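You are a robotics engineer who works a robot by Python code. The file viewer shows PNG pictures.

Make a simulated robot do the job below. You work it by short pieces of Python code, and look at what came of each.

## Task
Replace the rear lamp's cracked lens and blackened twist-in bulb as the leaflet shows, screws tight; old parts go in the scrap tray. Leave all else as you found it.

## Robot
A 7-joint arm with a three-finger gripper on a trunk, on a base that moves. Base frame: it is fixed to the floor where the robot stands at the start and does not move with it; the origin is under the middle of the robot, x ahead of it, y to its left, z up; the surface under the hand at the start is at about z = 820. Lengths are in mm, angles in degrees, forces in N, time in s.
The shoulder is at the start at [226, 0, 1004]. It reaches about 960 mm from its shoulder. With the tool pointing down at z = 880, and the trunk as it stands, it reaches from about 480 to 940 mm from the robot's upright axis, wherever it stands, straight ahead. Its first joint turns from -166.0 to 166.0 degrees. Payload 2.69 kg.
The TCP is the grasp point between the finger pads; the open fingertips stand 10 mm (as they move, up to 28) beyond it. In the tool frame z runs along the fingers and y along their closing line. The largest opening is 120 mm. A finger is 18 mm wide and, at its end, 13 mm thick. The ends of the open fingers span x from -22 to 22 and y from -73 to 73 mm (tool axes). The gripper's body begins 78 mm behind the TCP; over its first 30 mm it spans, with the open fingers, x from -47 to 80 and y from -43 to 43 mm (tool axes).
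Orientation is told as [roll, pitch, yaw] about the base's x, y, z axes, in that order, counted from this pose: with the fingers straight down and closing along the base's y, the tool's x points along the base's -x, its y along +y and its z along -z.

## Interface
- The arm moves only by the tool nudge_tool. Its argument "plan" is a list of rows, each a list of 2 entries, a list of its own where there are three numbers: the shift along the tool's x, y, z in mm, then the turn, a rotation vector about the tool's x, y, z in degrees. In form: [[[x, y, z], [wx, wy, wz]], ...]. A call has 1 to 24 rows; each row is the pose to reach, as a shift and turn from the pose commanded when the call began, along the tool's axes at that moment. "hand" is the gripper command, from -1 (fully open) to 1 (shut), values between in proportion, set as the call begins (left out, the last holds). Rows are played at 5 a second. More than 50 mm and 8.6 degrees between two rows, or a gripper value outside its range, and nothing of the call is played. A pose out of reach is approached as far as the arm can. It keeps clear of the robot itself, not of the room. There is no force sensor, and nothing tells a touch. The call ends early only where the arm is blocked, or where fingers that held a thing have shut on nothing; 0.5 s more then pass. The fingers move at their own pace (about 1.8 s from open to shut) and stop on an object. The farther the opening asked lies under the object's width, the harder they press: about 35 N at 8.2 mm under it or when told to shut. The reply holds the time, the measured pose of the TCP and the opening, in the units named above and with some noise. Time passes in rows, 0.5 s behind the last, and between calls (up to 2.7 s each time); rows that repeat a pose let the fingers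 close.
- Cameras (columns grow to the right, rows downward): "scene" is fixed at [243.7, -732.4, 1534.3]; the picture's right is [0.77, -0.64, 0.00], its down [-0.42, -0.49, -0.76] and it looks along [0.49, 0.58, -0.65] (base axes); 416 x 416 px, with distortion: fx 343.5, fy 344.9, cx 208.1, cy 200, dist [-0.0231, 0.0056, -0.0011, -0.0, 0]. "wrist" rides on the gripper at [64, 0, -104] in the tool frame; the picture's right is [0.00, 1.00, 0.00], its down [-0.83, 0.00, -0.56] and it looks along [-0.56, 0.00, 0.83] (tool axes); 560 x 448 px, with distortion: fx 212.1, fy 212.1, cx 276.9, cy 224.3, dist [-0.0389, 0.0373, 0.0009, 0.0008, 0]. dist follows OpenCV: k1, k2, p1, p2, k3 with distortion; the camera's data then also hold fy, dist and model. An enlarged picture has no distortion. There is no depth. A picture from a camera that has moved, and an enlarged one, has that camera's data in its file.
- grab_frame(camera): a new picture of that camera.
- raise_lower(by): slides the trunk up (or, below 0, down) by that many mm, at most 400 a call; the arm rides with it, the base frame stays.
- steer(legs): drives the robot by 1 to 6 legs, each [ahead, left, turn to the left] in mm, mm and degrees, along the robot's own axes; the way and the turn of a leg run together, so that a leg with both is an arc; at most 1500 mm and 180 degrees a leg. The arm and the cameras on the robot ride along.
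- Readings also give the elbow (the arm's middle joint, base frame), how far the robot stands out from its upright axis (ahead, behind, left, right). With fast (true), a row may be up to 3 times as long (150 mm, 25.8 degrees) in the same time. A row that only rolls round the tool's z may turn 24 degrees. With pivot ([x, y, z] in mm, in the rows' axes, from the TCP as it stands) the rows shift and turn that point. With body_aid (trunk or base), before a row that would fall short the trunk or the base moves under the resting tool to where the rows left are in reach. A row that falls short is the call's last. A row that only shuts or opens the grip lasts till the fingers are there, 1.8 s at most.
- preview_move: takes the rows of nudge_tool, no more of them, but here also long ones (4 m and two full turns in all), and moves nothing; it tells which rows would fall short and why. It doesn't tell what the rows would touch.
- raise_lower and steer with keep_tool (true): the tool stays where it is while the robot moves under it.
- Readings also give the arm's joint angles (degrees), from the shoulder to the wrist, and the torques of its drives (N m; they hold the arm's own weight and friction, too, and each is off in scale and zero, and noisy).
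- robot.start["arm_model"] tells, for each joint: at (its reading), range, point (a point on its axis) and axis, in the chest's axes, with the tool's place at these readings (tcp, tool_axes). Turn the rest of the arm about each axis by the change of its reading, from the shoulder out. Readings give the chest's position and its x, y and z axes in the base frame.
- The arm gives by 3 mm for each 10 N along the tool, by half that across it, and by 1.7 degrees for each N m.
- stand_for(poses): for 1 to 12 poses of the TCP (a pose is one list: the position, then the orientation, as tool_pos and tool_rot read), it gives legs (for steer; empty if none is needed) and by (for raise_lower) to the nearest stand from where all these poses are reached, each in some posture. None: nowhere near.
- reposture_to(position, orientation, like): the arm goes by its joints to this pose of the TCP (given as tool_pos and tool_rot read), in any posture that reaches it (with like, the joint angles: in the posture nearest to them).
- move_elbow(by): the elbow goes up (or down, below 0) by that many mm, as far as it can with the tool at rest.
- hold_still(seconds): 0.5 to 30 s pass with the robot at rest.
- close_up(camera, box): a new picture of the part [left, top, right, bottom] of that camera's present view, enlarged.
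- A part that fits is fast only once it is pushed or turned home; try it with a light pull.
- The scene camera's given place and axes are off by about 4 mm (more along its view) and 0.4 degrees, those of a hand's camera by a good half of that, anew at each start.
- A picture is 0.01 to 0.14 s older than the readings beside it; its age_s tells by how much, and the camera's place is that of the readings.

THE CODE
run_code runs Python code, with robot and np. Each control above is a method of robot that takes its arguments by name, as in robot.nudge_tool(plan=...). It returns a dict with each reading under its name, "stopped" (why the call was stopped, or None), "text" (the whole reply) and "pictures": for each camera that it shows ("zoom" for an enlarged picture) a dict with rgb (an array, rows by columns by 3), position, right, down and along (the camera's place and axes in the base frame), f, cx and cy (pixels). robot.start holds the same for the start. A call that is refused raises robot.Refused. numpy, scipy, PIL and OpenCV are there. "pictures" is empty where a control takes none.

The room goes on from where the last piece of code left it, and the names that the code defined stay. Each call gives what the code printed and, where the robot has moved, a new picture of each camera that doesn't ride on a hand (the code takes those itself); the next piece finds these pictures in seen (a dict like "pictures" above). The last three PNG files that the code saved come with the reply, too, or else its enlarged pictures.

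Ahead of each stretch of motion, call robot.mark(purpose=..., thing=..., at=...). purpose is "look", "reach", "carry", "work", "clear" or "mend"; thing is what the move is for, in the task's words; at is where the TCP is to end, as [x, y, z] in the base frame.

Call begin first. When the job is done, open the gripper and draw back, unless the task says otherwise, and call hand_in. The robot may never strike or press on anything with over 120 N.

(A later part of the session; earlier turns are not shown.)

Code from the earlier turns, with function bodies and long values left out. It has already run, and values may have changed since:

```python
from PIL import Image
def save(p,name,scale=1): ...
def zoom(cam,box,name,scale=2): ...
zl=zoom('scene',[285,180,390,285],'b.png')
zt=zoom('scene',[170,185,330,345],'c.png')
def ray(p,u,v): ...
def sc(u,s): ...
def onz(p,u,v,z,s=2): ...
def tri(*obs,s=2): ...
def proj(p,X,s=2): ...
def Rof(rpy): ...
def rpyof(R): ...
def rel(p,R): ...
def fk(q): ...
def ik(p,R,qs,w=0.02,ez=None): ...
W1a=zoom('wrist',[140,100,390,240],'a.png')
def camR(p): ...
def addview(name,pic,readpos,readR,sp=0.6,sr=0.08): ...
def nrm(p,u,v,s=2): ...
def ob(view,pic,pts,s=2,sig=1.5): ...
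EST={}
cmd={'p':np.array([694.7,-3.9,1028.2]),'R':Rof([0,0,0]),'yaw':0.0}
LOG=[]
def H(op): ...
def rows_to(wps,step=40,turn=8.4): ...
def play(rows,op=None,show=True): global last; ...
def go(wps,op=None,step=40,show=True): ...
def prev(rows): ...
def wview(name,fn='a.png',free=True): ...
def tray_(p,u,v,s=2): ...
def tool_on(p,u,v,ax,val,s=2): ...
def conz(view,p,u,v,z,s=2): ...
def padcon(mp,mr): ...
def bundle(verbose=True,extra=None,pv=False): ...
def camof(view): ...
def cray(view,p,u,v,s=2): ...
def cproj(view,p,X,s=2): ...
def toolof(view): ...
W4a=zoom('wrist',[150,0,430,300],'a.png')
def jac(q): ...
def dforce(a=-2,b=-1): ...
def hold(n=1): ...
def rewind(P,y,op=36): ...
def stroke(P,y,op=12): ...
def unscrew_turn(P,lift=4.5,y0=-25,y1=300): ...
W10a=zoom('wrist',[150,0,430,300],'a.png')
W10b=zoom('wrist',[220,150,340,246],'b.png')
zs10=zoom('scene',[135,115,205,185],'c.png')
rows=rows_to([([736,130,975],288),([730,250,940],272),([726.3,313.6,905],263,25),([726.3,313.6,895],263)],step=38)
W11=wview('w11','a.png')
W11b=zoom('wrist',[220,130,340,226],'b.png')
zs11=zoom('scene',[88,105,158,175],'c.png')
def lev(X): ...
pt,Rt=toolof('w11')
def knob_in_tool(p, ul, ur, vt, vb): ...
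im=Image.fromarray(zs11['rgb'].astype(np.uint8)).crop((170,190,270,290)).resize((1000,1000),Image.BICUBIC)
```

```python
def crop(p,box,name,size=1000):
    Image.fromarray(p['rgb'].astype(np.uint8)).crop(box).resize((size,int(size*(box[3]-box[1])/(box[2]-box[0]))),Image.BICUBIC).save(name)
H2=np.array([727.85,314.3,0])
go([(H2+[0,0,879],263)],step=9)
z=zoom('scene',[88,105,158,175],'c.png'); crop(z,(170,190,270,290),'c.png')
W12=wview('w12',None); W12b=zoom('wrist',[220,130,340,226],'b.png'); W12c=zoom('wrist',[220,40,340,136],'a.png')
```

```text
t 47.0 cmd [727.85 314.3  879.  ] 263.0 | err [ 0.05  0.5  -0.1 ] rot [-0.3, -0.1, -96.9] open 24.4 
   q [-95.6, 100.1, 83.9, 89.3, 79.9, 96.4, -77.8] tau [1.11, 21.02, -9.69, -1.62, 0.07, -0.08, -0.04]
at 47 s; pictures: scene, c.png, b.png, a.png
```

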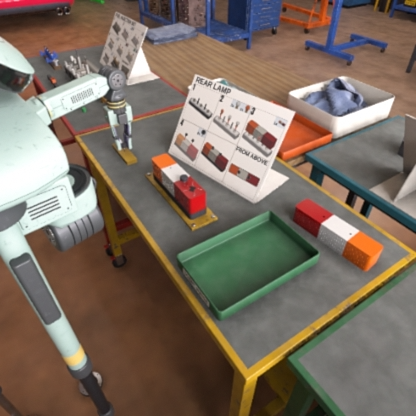

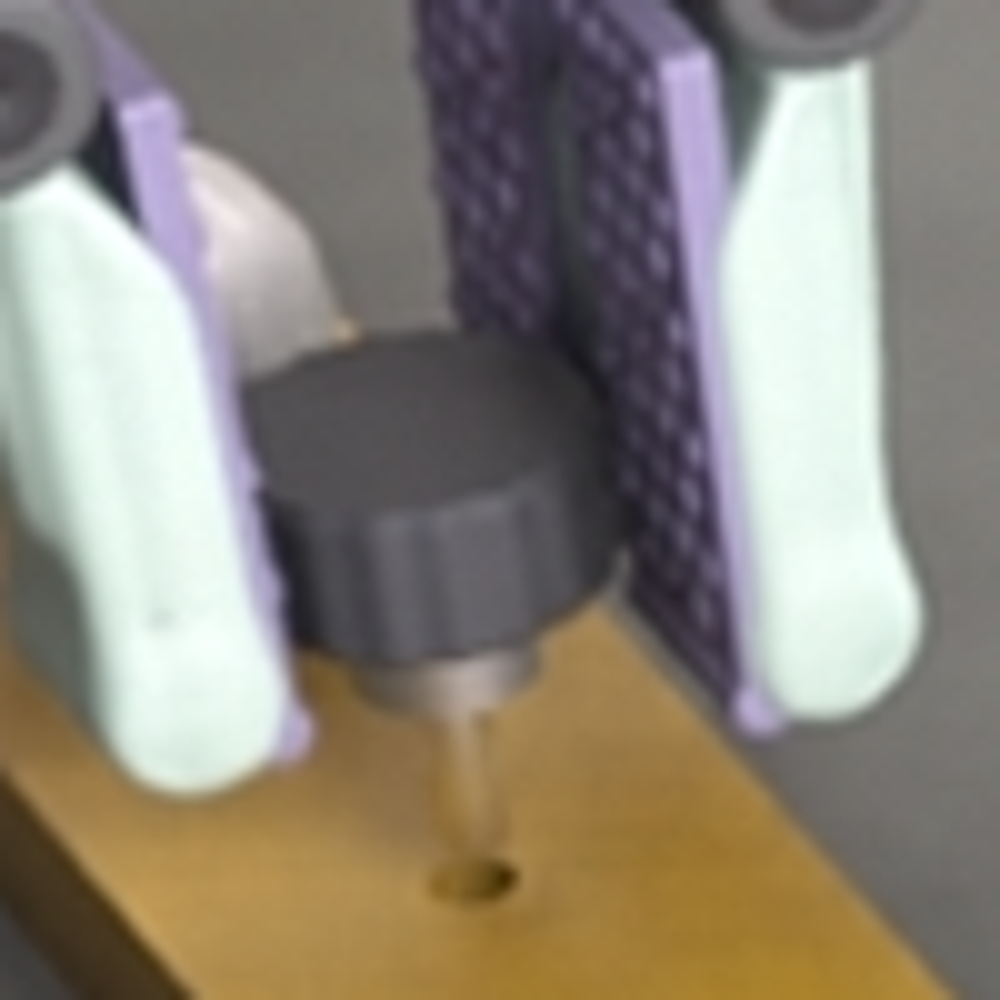

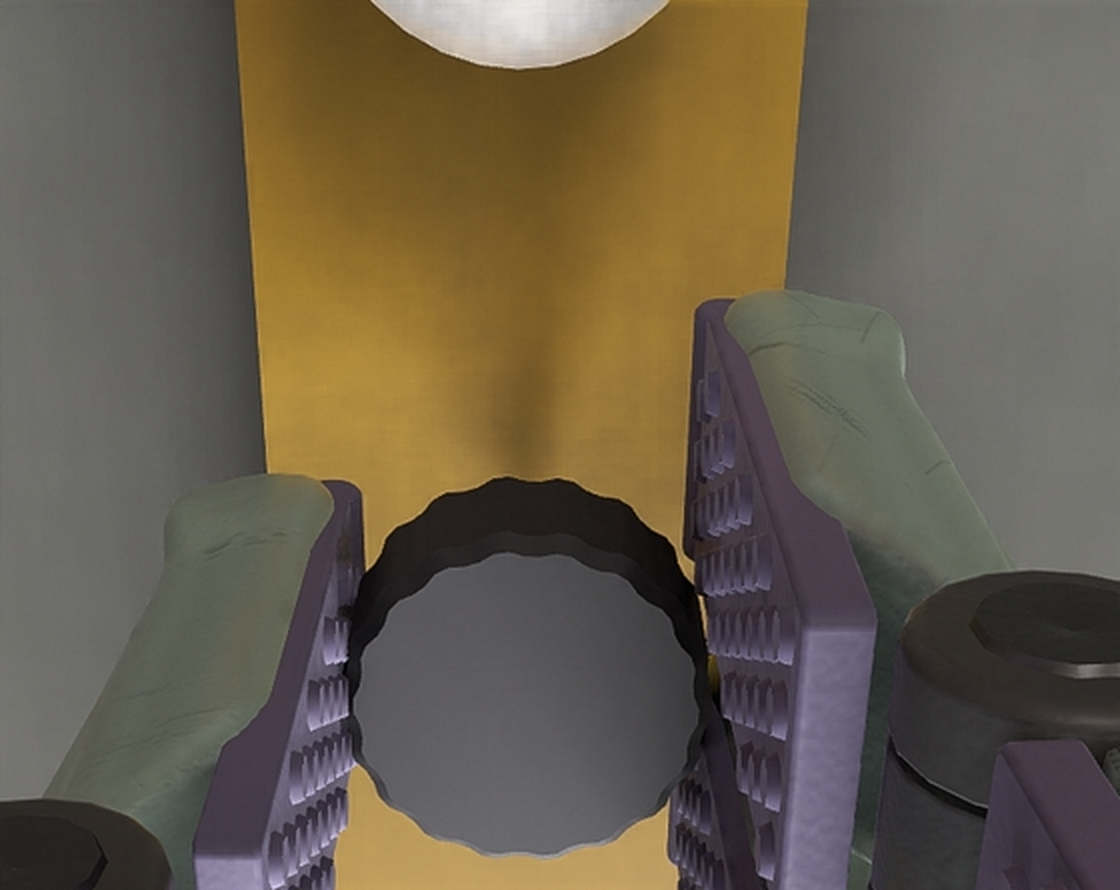

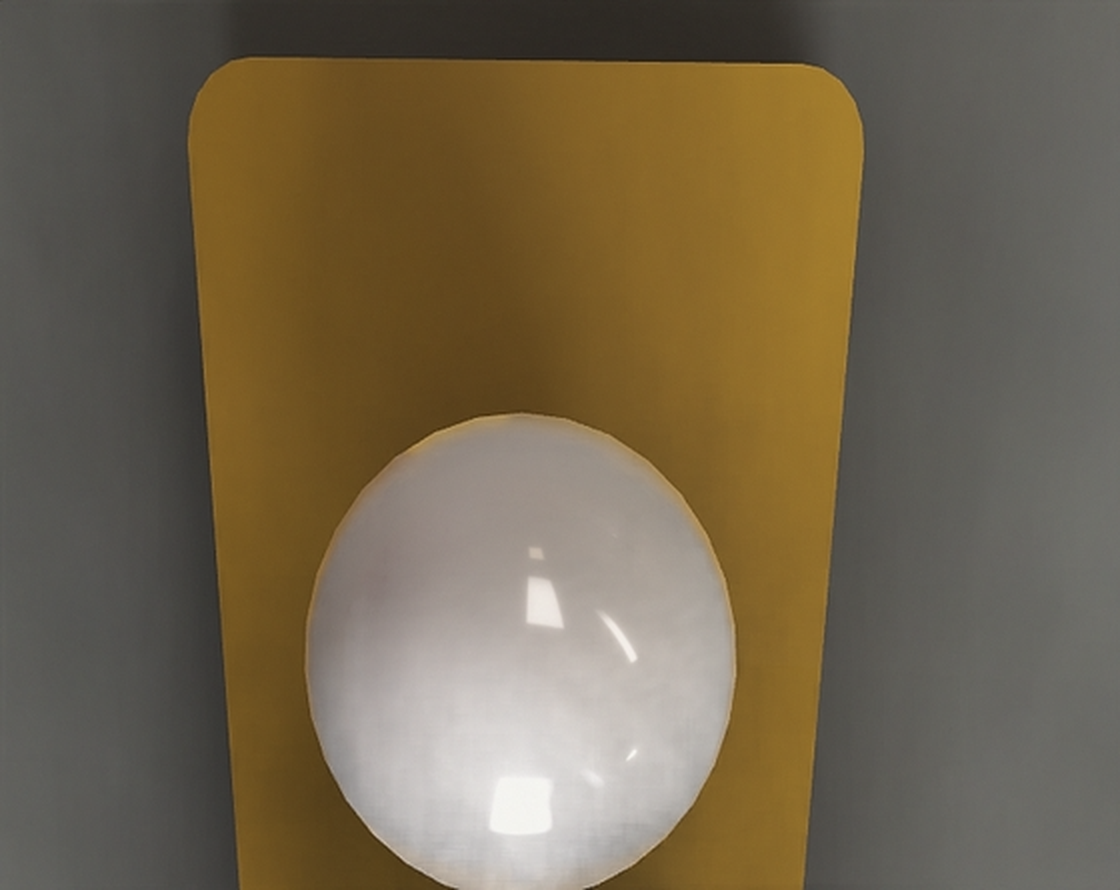

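```python
H2=np.array([727.55,314.3,0]); n=len(LOG)-1
go([(H2+[0,0,877],263),(H2+[0,0,871.5],263)],step=4)
F=dforce(n,-1); print(F)
if F[2]>-5:
    go([(H2+[-0.3,0,865],263)],step=4); print(dforce(n,-1))
z=zoom('scene',[88,105,158,175],'c.png'); crop(z,(170,200,270,300),'c.png')
W13b=zoom('wrist',[220,130,340,226],'b.png')
```

```text
t 47.9 cmd [727.55 314.3  871.5 ] 263.0 | err [1.05 0.9  0.3 ] rot [-0.3, -0.1, -96.9] open 24.4 
   q [-95.8, 99.6, 84.4, 89.7, 80.4, 95.9, -77.9] tau [-0.25, 19.92, -9.22, -1.14, 0.22, -0.12, 0.04]
[-1.89  0.05 -1.67 -0.02]
t 48.7 cmd [727.25 314.3  865.  ] 263.0 | err [ 0.55 -0.4   1.3 ] rot [-0.3, -0.1, -96.9] open 24.4 
   q [-95.8, 99.2, 84.9, 89.9, 80.8, 95.4, -78.0] tau [0.4, 20.13, -9.7, -1.43, 0.16, -0.12, 0.0]
[-0.64 -0.06 -1.    0.07]
at 49 s; pictures: scene, c.png, b.png
```

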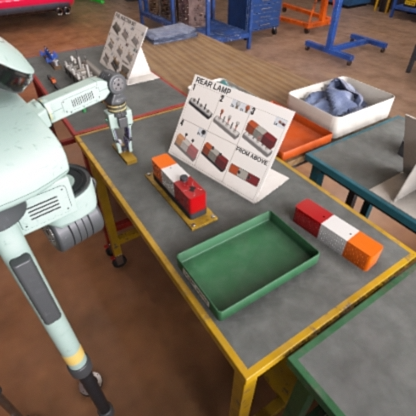

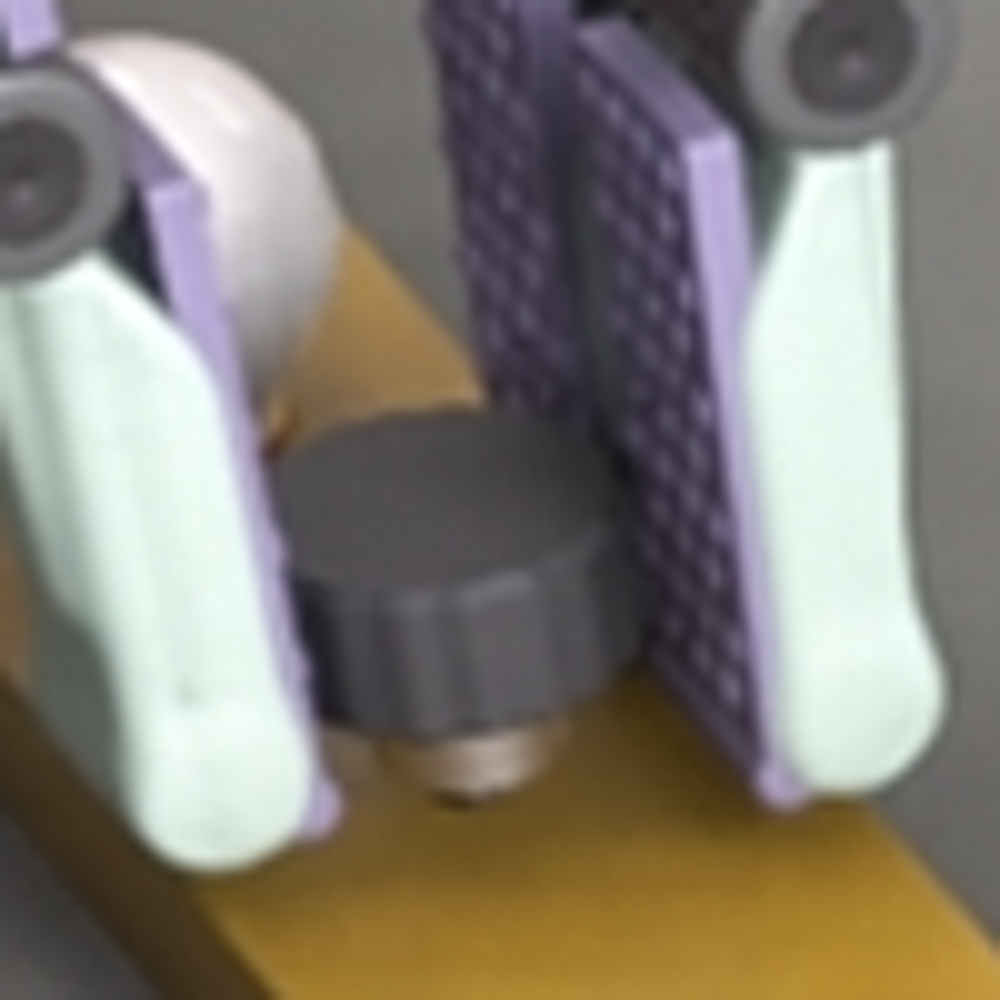

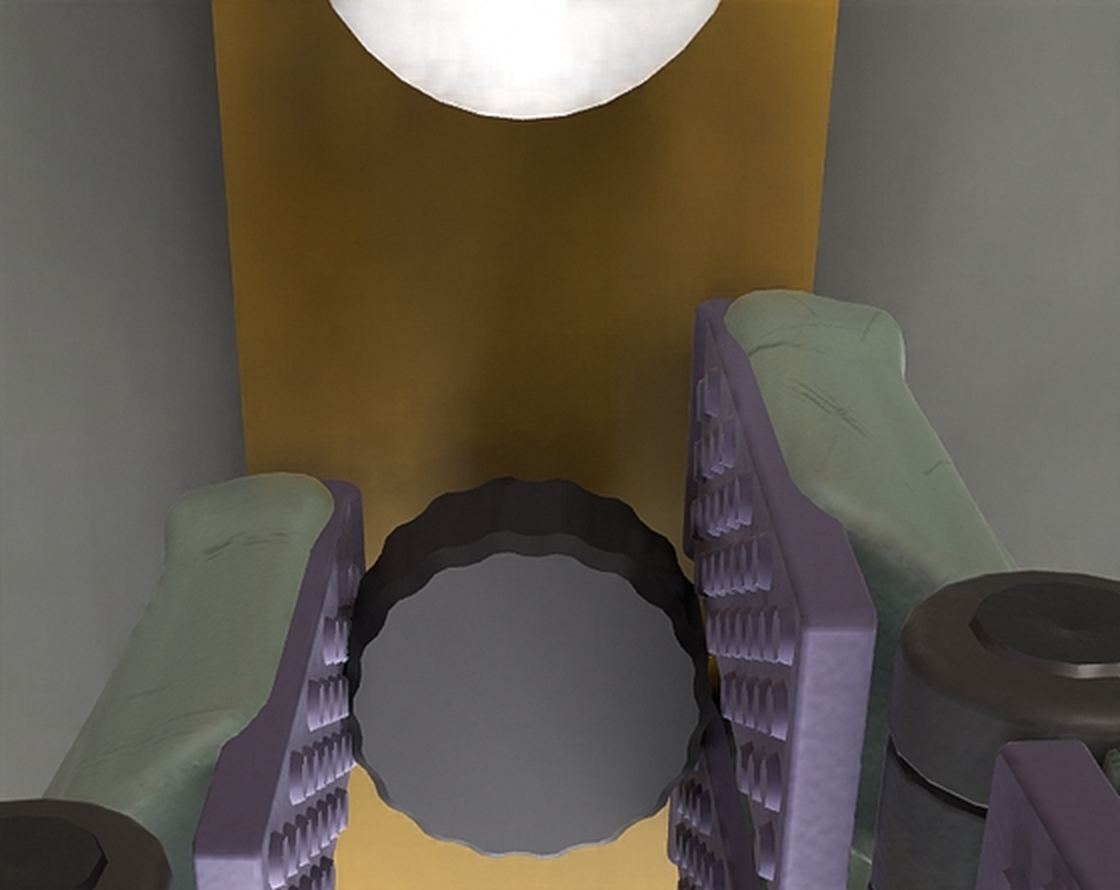

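```python
def play(rows,op=None,show=True,fast=False):
    global last
    for i in range(0,len(rows),24):
        ch=rows[i:i+24]; kw={'plan':[rel(p,Rof([0,0,y])) for p,y in ch]}
        if op is not None and i==0: kw['hand']=H(op)
        if fast: kw['fast']=True
        r=robot.nudge_tool(**kw); last=r
        cmd.update(p=np.array(ch[-1][0],float),yaw=ch[-1][1],R=Rof([0,0,ch[-1][1]]))
        LOG.append((cmd['p'].copy(),cmd['yaw'],r['tool_pos'],r['tool_rot'],r['opening'],r['joint angles'],r['joint torques']))
        if show: print('t',r['t'],'cmd',cmd['p'],round(cmd['yaw'],1),'| err',np.array(r['tool_pos'])-cmd['p'],'rot',r['tool_rot'],'open',r['opening'],'\n   q',r['joint angles'],'tau',r['joint torques'])
        if r['stopped']: print('STOPPED',r['text']); raise RuntimeError('stopped')
    return r
def mark(purpose,thing,at): robot.mark(purpose=purpose,thing=thing,at=[float(round(x,1)) for x in at])
go([([727.15,314.3,863],263)])
mark('clear','lens screw',[727,312,900])
play(hold(),op=40)
Zp=zoom('wrist',[220,130,340,226],'a.png')
B=np.array([729.3,-57.8,937.3])
mark('reach','second lens screw',B)
rows=rows_to([([727.15,314.3,890],263,14),([727,300,925],245),([728,220,970],190),([729,60,985],60),([729.3,-40,980],-22),([729.3,-57.8,966],-37)],step=36,turn=21)
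print(len(rows)); play(rows,fast=True)
W14=wview('w14','b.png'); W14a=zoom('wrist',[170,130,390,306],'c.png')
```

```text
t 49.2 cmd [727.15 314.3  863.  ] 263.0 | err [ 1.05  1.5  -0.8 ] rot [-0.3, -0.1, -96.9] open 24.4 
   q [-95.9, 99.0, 85.0, 90.0, 80.9, 95.2, -78.1] tau [0.45, 20.4, -9.6, -1.63, 0.09, -0.04, 0.0]
t 50.0 cmd [727.15 314.3  863.  ] 263.0 | err [ 1.05  1.5  -0.8 ] rot [-0.3, -0.1, -96.9] open 39.5 
   q [-95.9, 99.0, 85.0, 90.0, 80.9, 95.2, -78.1] tau [0.29, 20.6, -9.78, -1.46, 0.1, 0.05, 0.04]
19
t 54.3 cmd [729.3 -57.8 966. ] -37.0 | err [1.3 2.3 0.9] rot [-0.1, 0.2, -37.1] open 39.5 
   q [-72.3, 103.1, 63.9, 122.2, 64.1, 104.2, 161.0] tau [0.21, 14.31, -7.69, -3.88, 0.03, 0.08, 0.04]
at 54 s; pictures: scene, a.png, b.png, c.png
```

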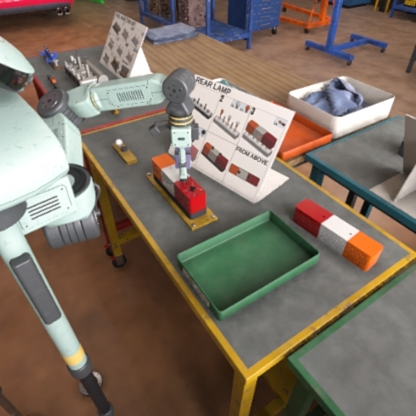

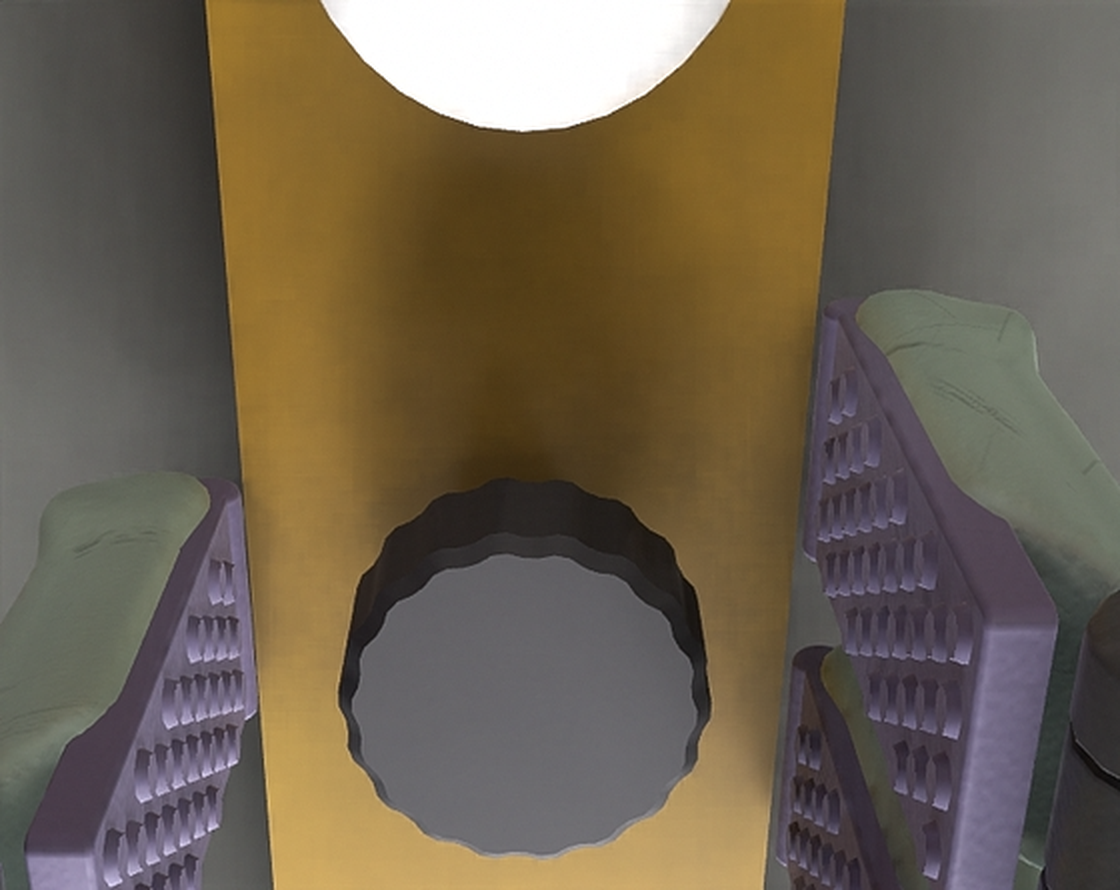

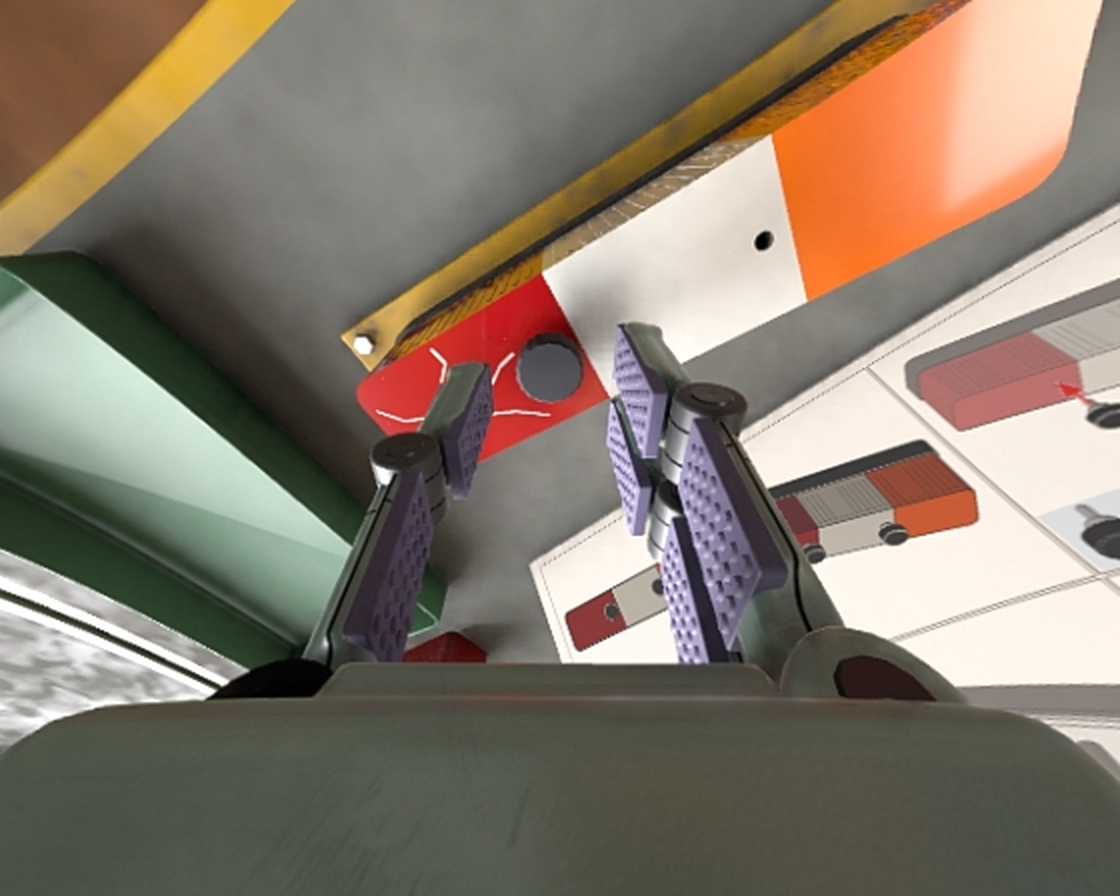

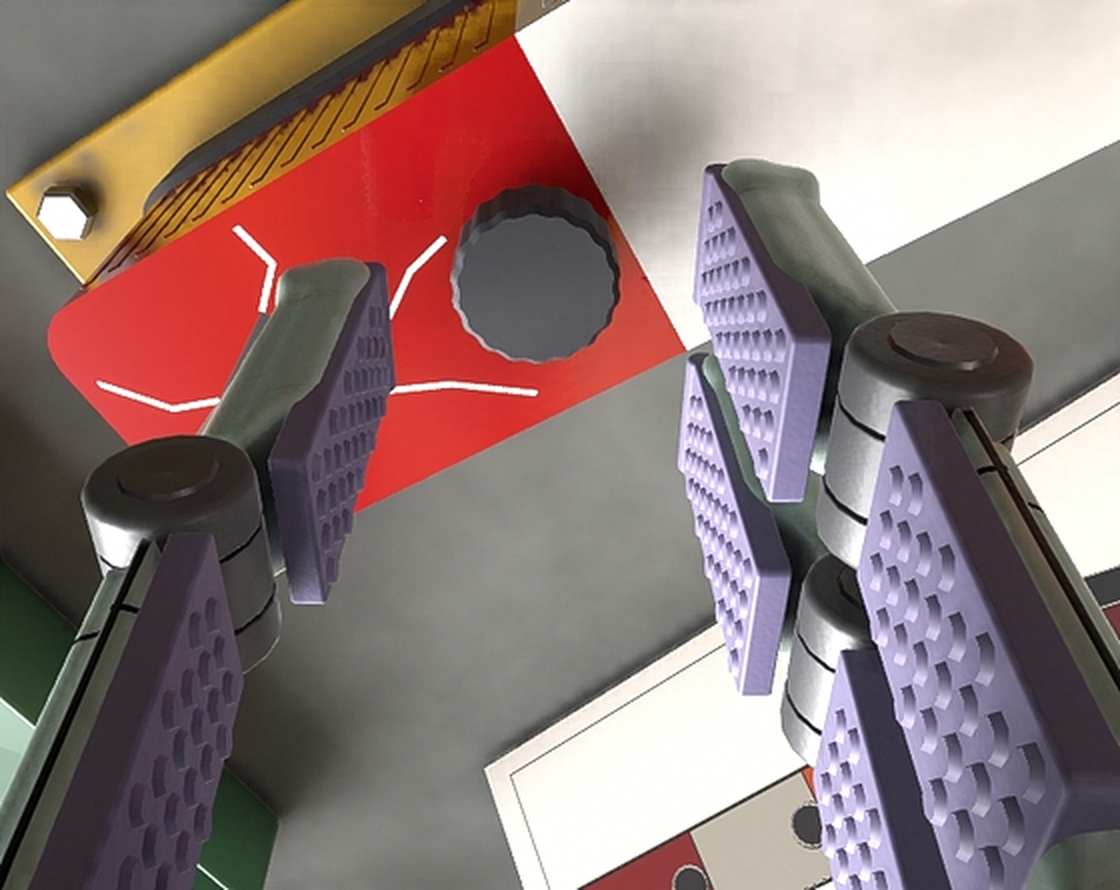

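```python
ob('w14',W14a,{'knobB':(535,288),'wr_near_top':(514,34),'bolt_nr':(62,216),'plate_nr':(6,192),'crk1':(444,238),'crk2':(235,227),'crk3':(98,384),'wr_far_top':(687,350)})
ob('w14',W14,{'lholeA':(764,240.5),'ow_near_top':(772,134),'ow_far_top':(807,301)})
t=tool_on(W14a,535,288,2,40.0); print(t)
d=cmd['R']@np.array([t[0]+0.3,t[1]-0.2,0]); print(d)
assert np.linalg.norm(d)<2
B=np.array([729.3,-57.8,937.5])+d*0.7
go([(B,-40)],step=12)
mark('work','second lens screw',B)
play(hold(),op=12)
play(rows_to([(B,287)]))
for k in range(1,6):
    F=unscrew_turn(B+[0,0,0.65*k],lift=1.0 if k<3 else 4.5,y0=-40,y1=287)
    if k>=3 and F[2]<4: break
print(k+1)
z=zoom('scene',[140,135,210,205],'c.png'); zw=zoom('wrist',[220,130,340,226],'b.png')
```

```text
[-0.84 -0.83 40.  ]
[-0.19 -1.14  0.  ]
t 55.3 cmd [729.17 -58.6  937.5 ] -40.0 | err [0.63 1.6  0.2 ] rot [-0.3, -0.1, -39.8] open 39.5 
   q [-72.5, 100.3, 66.6, 124.8, 67.5, 102.6, 162.8] tau [0.61, 14.39, -7.66, -3.12, 0.14, -0.02, -0.09]
t 56.2 cmd [729.17 -58.6  937.5 ] -40.0 | err [0.73 1.8  0.1 ] rot [-0.3, -0.1, -39.7] open 24.4 
   q [-72.5, 100.3, 66.6, 124.8, 67.5, 102.6, 162.6] tau [0.87, 14.43, -8.09, -3.11, -0.15, -0.01, 0.1]
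t 59.4 cmd [729.17 -58.6  937.5 ] 287.0 | err [1.93 1.2  2.1 ] rot [0.0, 0.3, -72.9] open 23.9 
   q [-77.2, 112.9, 72.3, 124.8, 61.4, 90.6, -158.5] tau [0.82, 12.91, -6.98, -2.7, -0.59, -0.12, -0.04]
t 63.5 cmd [729.17 -58.6  938.15] -40.0 | err [ 2.23 -0.2  -0.15] rot [-0.3, 0.0, -40.3] open 36.4 
   q [-72.3, 99.7, 66.4, 125.0, 67.9, 102.9, 163.0] tau [0.77, 15.03, -7.74, -3.08, 0.13, 0.03, -0.04]
t 68.1 cmd [729.17 -58.6  939.15] 287.0 | err [ 0.43  1.3  -0.65] rot [-0.1, -0.2, -72.9] open 23.9 
   q [-77.2, 112.6, 72.0, 124.8, 61.3, 90.9, -158.5] tau [1.31, 13.8, -8.5, -3.56, -0.78, -0.34, -0.04]
force [-0.01 -3.33  0.69  0.46]
t 72.0 cmd [729.17 -58.6  938.8 ] -40.0 | err [0.53 0.9  0.2 ] rot [-0.2, -0.1, -40.4] open 36.3 
   q [-72.1, 99.6, 66.2, 124.9, 67.9, 103.2, 162.9] tau [0.94, 14.26, -7.79, -3.02, 0.17, 0.03, -0.03]
t 76.4 cmd [729.17 -58.6  939.8 ] 287.0 | err [ 0.93  1.4  -0.3 ] rot [0.0, 0.1, -72.8] open 24.0 
   q [-77.2, 113.0, 72.1, 124.7, 61.1, 90.7, -158.4] tau [1.15, 13.0, -7.19, -2.34, -0.76, -0.25, -0.08]
force [-1.36 -2.61 -2.92  0.41]
t 80.3 cmd [729.17 -58.6  939.45] -40.0 | err [ 1.83 -0.1  -0.05] rot [-0.2, -0.1, -39.9] open 35.7 
   q [-72.3, 100.0, 66.3, 124.7, 67.6, 102.8, 162.8] tau [0.57, 14.98, -7.91, -2.98, 0.03, 0.08, -0.07]
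t 84.6 cmd [729.17 -58.6  943.95] 287.0 | err [ 0.73  0.2  -3.05] rot [-0.2, -0.2, -73.2] open 24.1 
   q [-77.4, 113.2, 72.1, 124.7, 60.8, 90.4, -157.9] tau [-0.04, 14.68, -11.71, -6.37, 0.32, -0.19, 0.01]
force [ 3.22 -0.04 10.4   0.38]
t 88.7 cmd [729.17 -58.6  940.1 ] -40.0 | err [-0.17  0.7  -0.5 ] rot [-0.2, -0.3, -40.1] open 36.6 
   q [-72.4, 100.2, 66.2, 124.8, 67.4, 102.8, 162.9] tau [0.91, 14.8, -7.48, -2.89, 0.08, 0.02, -0.09]
t 93.2 cmd [729.17 -58.6  944.6 ] 287.0 | err [0.23 0.7  1.1 ] rot [-0.2, -0.1, -72.9] open 23.7 
   q [-77.8, 114.4, 71.9, 124.3, 59.7, 90.0, -157.6] tau [0.91, 13.69, -7.67, -3.93, 0.02, -0.03, -0.06]
force [ 1.97 -0.66 -0.44  0.28]
5
at 93 s; pictures: scene, c.png, b.png
```

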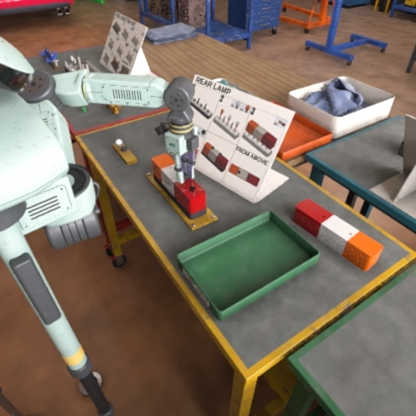

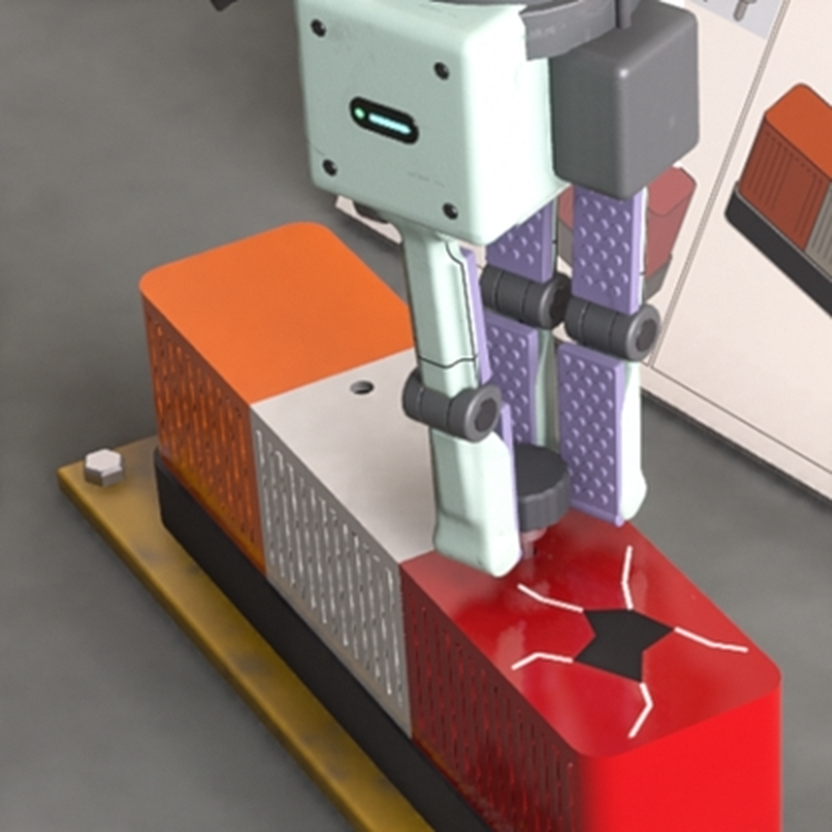

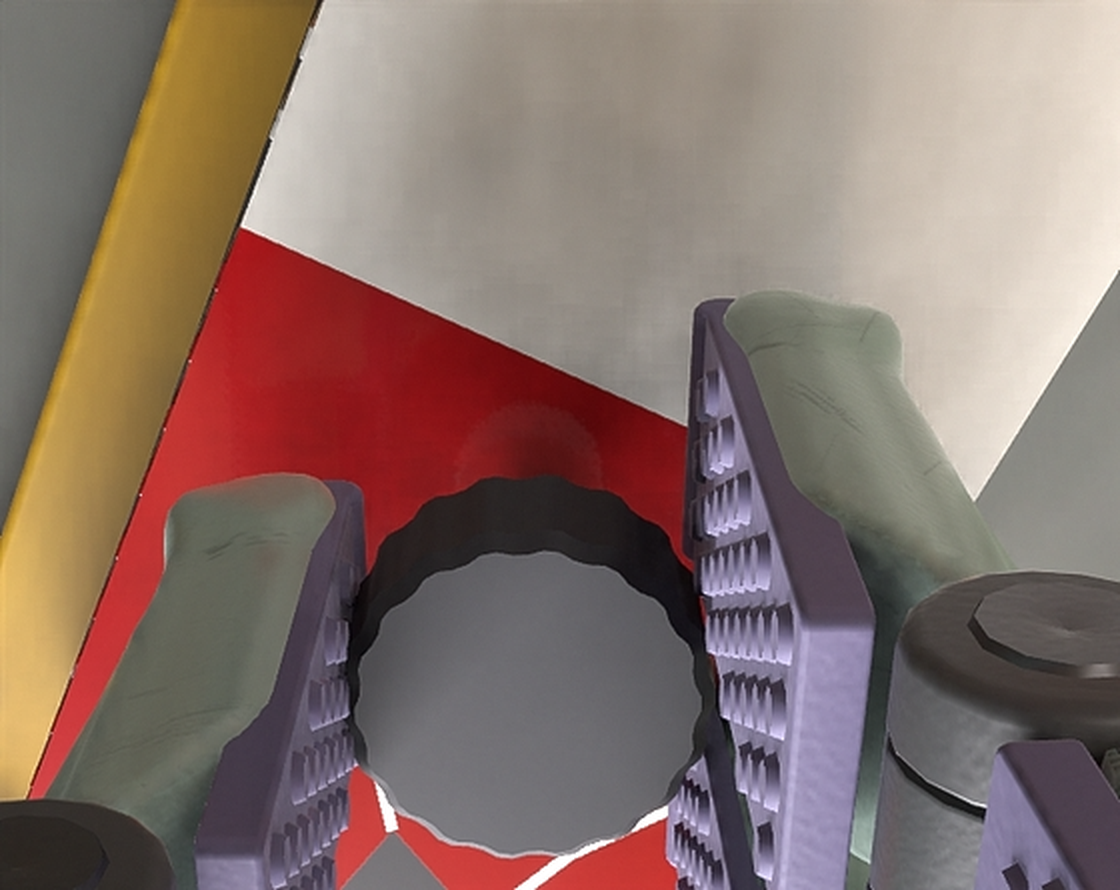

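```python
H1=np.array([721.95,269.7,0])
mark('carry','second lens screw',H1+[0,0,863])
go([([B[0],B[1],957],287,13),([B[0],B[1]+2,972],287,20),([729,-20,984],283),([727,130,975],272),([723,235,935],265),(H1+[0,0,905],263,25),(H1+[0,0,893],263)],step=40)
W15=wview('w15',None); W15b=zoom('wrist',[220,130,340,226],'b.png')
zs15=zoom('scene',[88,105,158,175],'c.png'); crop(zs15,(195,225,295,325),'c.png')
```

```text
t 96.3 cmd [721.95 269.7  893.  ] 263.0 | err [-0.05 -0.1  -0.3 ] rot [-0.1, -0.2, -97.0] open 23.7 
   q [-97.7, 101.9, 82.2, 97.5, 77.0, 96.1, -84.3] tau [0.51, 19.4, -9.78, -1.95, 0.05, -0.03, -0.05]
at 96 s; pictures: scene, b.png, c.png
```

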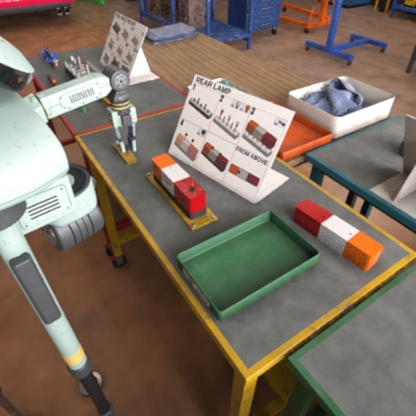

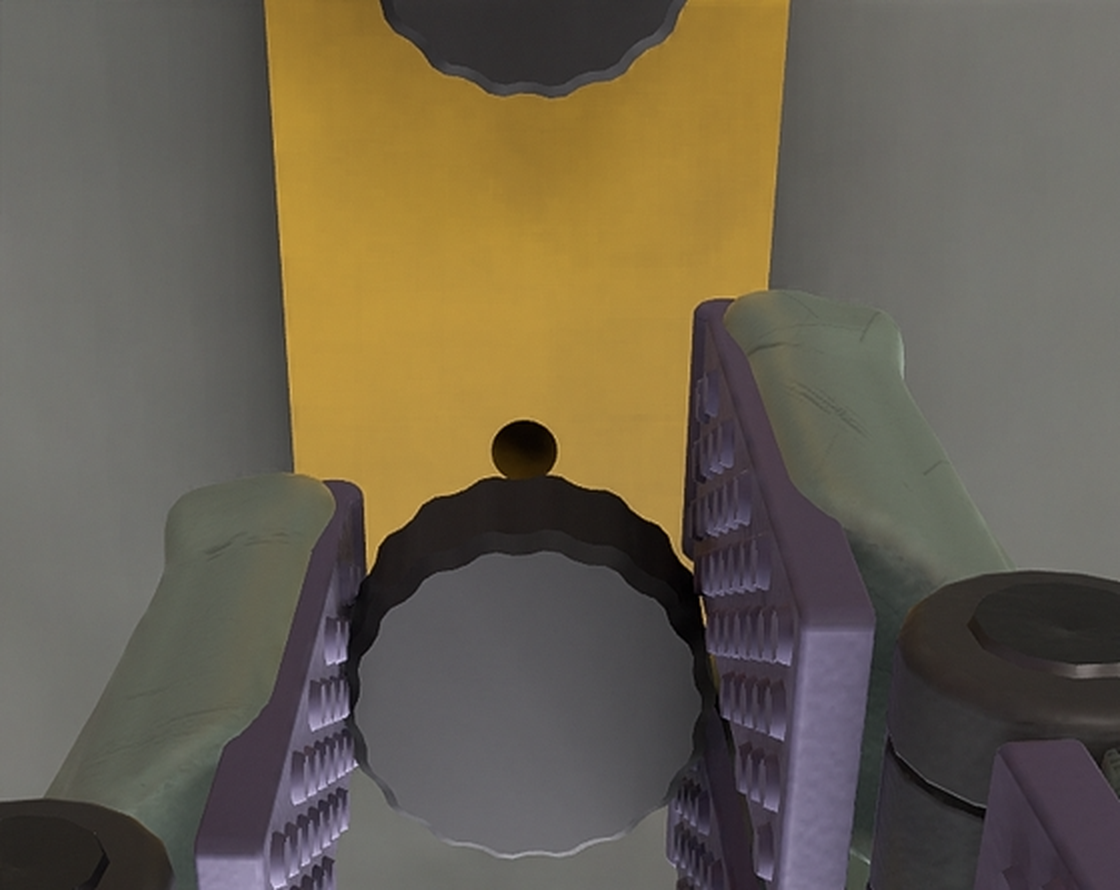

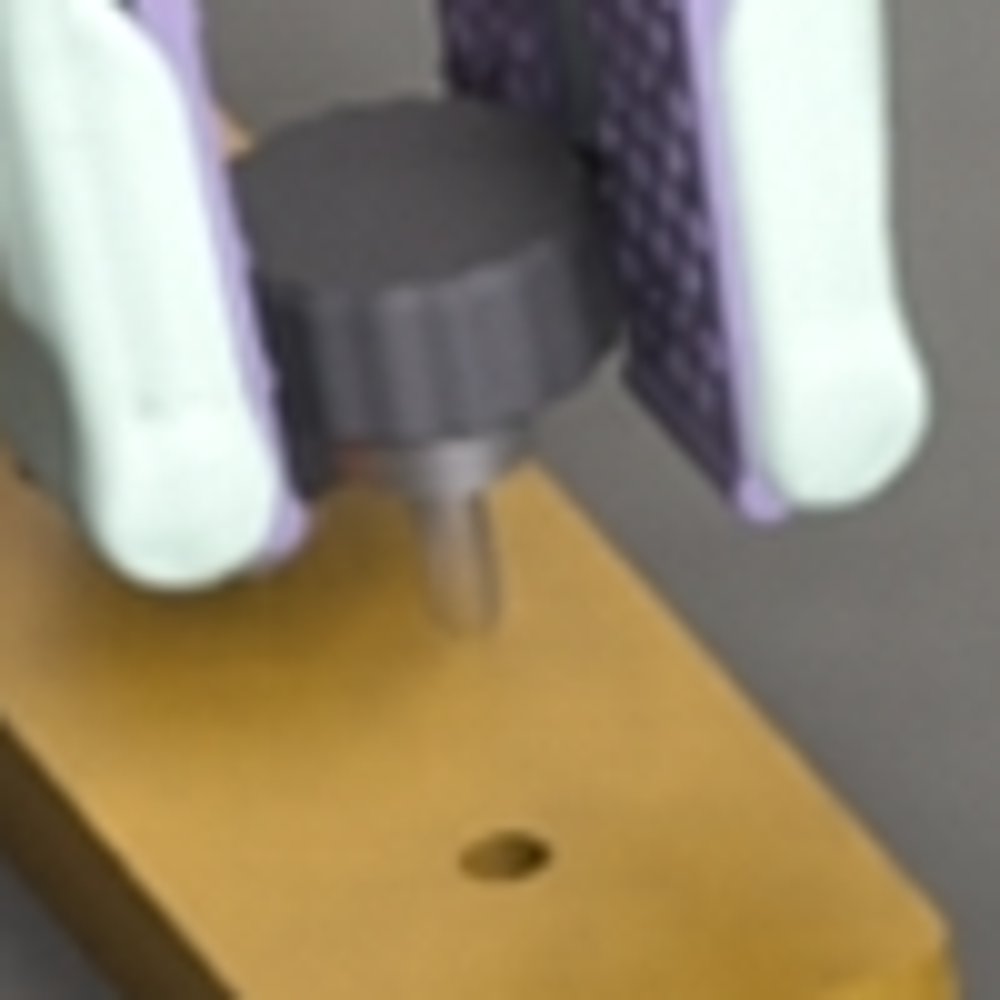

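```python
print(tool_on(W15b,524.5,451,2,56.8)); ob('w15',W15b,{'hole1':(524.5,451)})
n=len(LOG)-1
go([(H1+[0,0,879],263,8),(H1+[0,0,871.5],263)],step=4)
F=dforce(n,-1); print(F)
if F[2]>-5:
    go([(H1+[-0.4,0,863],263)],step=4.5); print(dforce(n,-1))
z=zoom('scene',[88,105,158,175],'c.png'); crop(z,(195,235,295,335),'c.png')
bundle(extra=lev,verbose=True)
zt_=EST['ow_near_top'][2]
e=(EST['ow_near_top']-EST['wr_near_top']+EST['ow_far_top']-EST['wr_far_top']); e/=np.linalg.norm(e); print('dir',np.degrees(np.arctan2(e[0],e[1])))
e2=EST['plate_nl']-EST['plate_nr']; print(np.degrees(np.arctan2(e2[0],e2[1])))
EL=e2/np.linalg.norm(e2); EW=np.array([EL[1],-EL[0],0])
LA=EST['lholeA'].copy()
def lamp(P): d=np.array(P)-LA; return np.array([d@EW,d@EL,P[2]])
for q in [(1054,535),(1006,655),(50,405),(74,535)]: print(lamp(conz('w1',W1a,*q,zt_)))
for k in ('ow_near_top','ow_far_top','wr_near_top','wr_far_top','knobB','plate_nl','plate_nr','plate_fl','ow_near_bot','wr_near_bot'): print(k,lamp(EST[k]))
print('tray',[conz('s',zt,*q,821) for q in [(40,418),(260,702),(768,400)]],[conz('s',zt,*q,856) for q in [(35,368),(260,660),(777,352),(517,131)]])
print('new lens',[conz('s',zl,*q,877.5) for q in [(306,290),(516,425),(286,345),(385,275),(490,479),(587,403)]],[conz('s',zl,*q,821) for q in [(251,457),(447,595)]])
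```

```text
[-1.19  0.08 56.8 ]
t 97.4 cmd [721.95 269.7  871.5 ] 263.0 | err [ 0.35 -0.1  -0.3 ] rot [-0.2, -0.3, -96.9] open 23.7 
   q [-97.8, 100.4, 84.0, 98.6, 78.6, 94.5, -84.7] tau [0.15, 19.0, -10.07, -2.2, 0.2, -0.19, 0.01]
[ 0.45  0.64 -0.25  0.08]
t 98.1 cmd [721.55 269.7  863.  ] 263.0 | err [-0.25 -0.6   1.3 ] rot [-0.1, -0.3, -96.9] open 23.7 
   q [-98.0, 99.9, 84.6, 99.0, 79.2, 93.8, -84.8] tau [0.63, 18.98, -9.69, -1.71, 0.23, -0.05, -0.06]
[ 0.26 -0.06 -0.78 -0.06]
scene [ 3.29  0.13  0.34 -0.02  0.49  0.07] mount [-1.46  0.22  0.05 -0.19  0.14 -0.03] +- [0.53 0.34 1.72 0.1  0.09 0.1 ]
rms 0.54 bad []
bolt_fl [787.47 128.13 834.01] [0.62 0.54 1.89]
bolt_nl [720.95 136.31 834.01] [0.46 0.51 1.88]
bolt_nr [ 683.38 -159.03  834.02] [0.62 0.69 1.88]
crk1 [721.14 -69.12 909.87] [0.52 0.48 1.84]
crk2 [700.04 -94.29 909.68] [0.53 0.55 1.83]
crk3 [ 705.58 -133.42  909.88] [0.58 0.63 1.84]
hole1 [721.71 267.97 836.01] [0.42 0.54 1.85]
hole2 [727.33 312.56 836.  ] [0.47 0.59 1.85]
knobA [741.41  27.1  926.38] [0.45 0.35 1.82]
knobB [730.67 -58.19 926.63] [0.53 0.45 1.83]
lholeA [741.52  27.06 909.42] [0.43 0.38 1.8 ]
ow_far_top [771.38  32.23 909.45] [0.48 0.36 1.8 ]
ow_near_bot [713.28  39.38 853.94] [0.53 0.45 1.93]
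ow_near_top [713.98  39.65 909.43] [0.41 0.35 1.8 ]
plate_fl [800.1  136.31 828.27] [0.66 0.56 1.88]
plate_nl [712.3  148.19 828.27] [0.46 0.52 1.87]
plate_nr [ 672.15 -168.54  828.25] [0.63 0.7  1.87]
wr_far_top [761.1  -49.   909.42] [0.53 0.44 1.8 ]
wr_near_bot [703.4  -41.64 852.84] [0.55 0.49 1.9 ]
wr_near_top [703.71 -41.62 909.4 ] [0.46 0.42 1.8 ]
dir 7.20682225337655
7.2230316236821235
[-18.18  81.95 909.43]
[ 18.39  82.81 909.43]
[ -19.33 -167.57  909.43]
[  14.53 -168.21  909.43]
ow_near_top [-28.9    9.03 909.43]
ow_far_top [ 28.97   8.88 909.45]
wr_near_top [-28.87 -72.88 909.4 ]
wr_far_top [ 28.98 -72.99 909.42]
knobB [ -0.05 -85.94 926.63]
plate_nl [-44.22 116.49 828.27]
plate_nr [ -44.22 -202.77  828.25]
plate_fl [ 44.37 115.75 828.27]
ow_near_bot [-29.57   8.68 853.94]
wr_near_bot [-29.18 -72.94 852.84]
tray [array([ 563.27, -243.22,  821.  ]), array([ 542.77, -432.95,  821.  ]), array([ 855.85, -475.69,  821.  ])] [array([ 564.61, -240.35,  856.  ]), array([ 541.41, -433.03,  856.  ]), array([ 855.2 , -472.68,  856.  ]), array([ 880.69, -276.58,  856.  ])]
new lens [array([ 956.53, -408.11,  877.5 ]), array([ 954.24, -494.32,  877.5 ]), array([ 927.18, -420.37,  877.5 ]), array([ 985.15, -421.87,  877.5 ]), array([ 925.32, -502.56,  877.5 ]), array([ 982.26, -504.29,  877.5 ])] [array([ 926.58, -420.26,  821.  ]), array([ 923.85, -503.71,  821.  ])]
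at 98 s; pictures: scene, c.png
```

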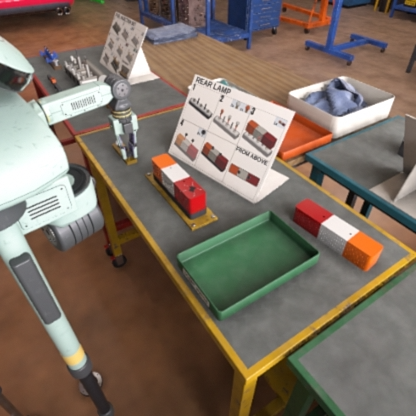

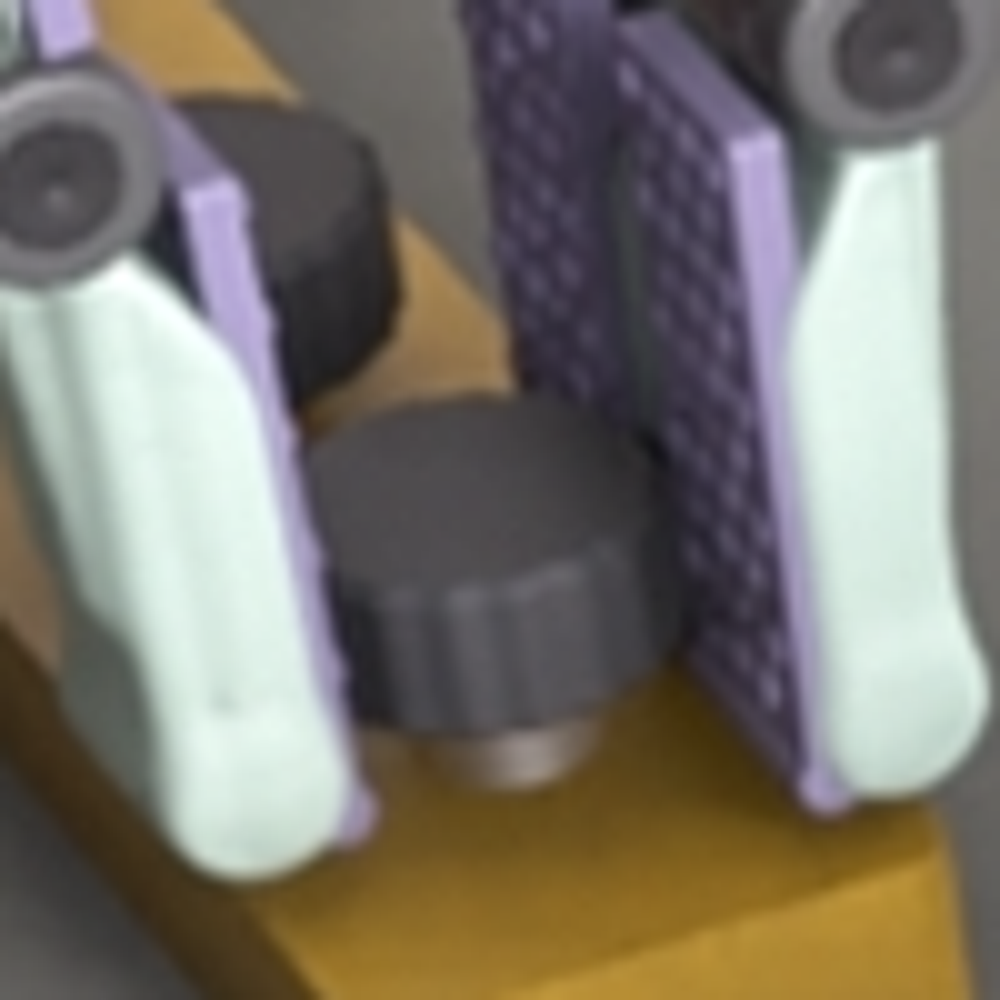

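```python
mark('clear','second lens screw',[721.5,269,900])
play(hold(),op=38)
Zp1=zoom('wrist',[220,130,340,226],'a.png')
LC=np.array([735.3,-15.6,0])
mark('reach','cracked lens',LC+[0,0,897])
go([([721.5,269.7,890],263,14),([722.5,250,925],263),([727,170,958],263),([733,40,962],262.8),(LC+[0,0,945],262.8,30)],op=84)
W16=wview('w16','a.png'); W16a=zoom('wrist',[170,40,390,300],'b.png')
print(cproj('w16',W16a,EST['lholeA']),cproj('w16',W16a,EST['ow_near_top']),cproj('w16',W16a,EST['ow_far_top']))
```

```text
t 98.9 cmd [721.55 269.7  863.  ] 263.0 | err [-0.25 -0.6   1.2 ] rot [-0.1, -0.3, -96.9] open 37.9 
   q [-98.0, 99.9, 84.6, 99.0, 79.2, 93.8, -84.8] tau [0.18, 18.85, -9.75, -1.37, 0.06, -0.01, -0.03]
t 102.0 cmd [735.3 -15.6 945. ] 262.8 | err [ 0.4 -1.3 -0.1] rot [-0.1, 0.1, -97.0] open 83.7 
   q [-81.0, 110.9, 71.6, 122.1, 62.6, 93.6, -128.3] tau [0.23, 13.65, -8.35, -4.29, 0.03, 0.01, 0.05]
[550.58 273.64] [379.04 212.16] [723.08 217.19]
at 102 s; pictures: scene, a.png, b.png
```

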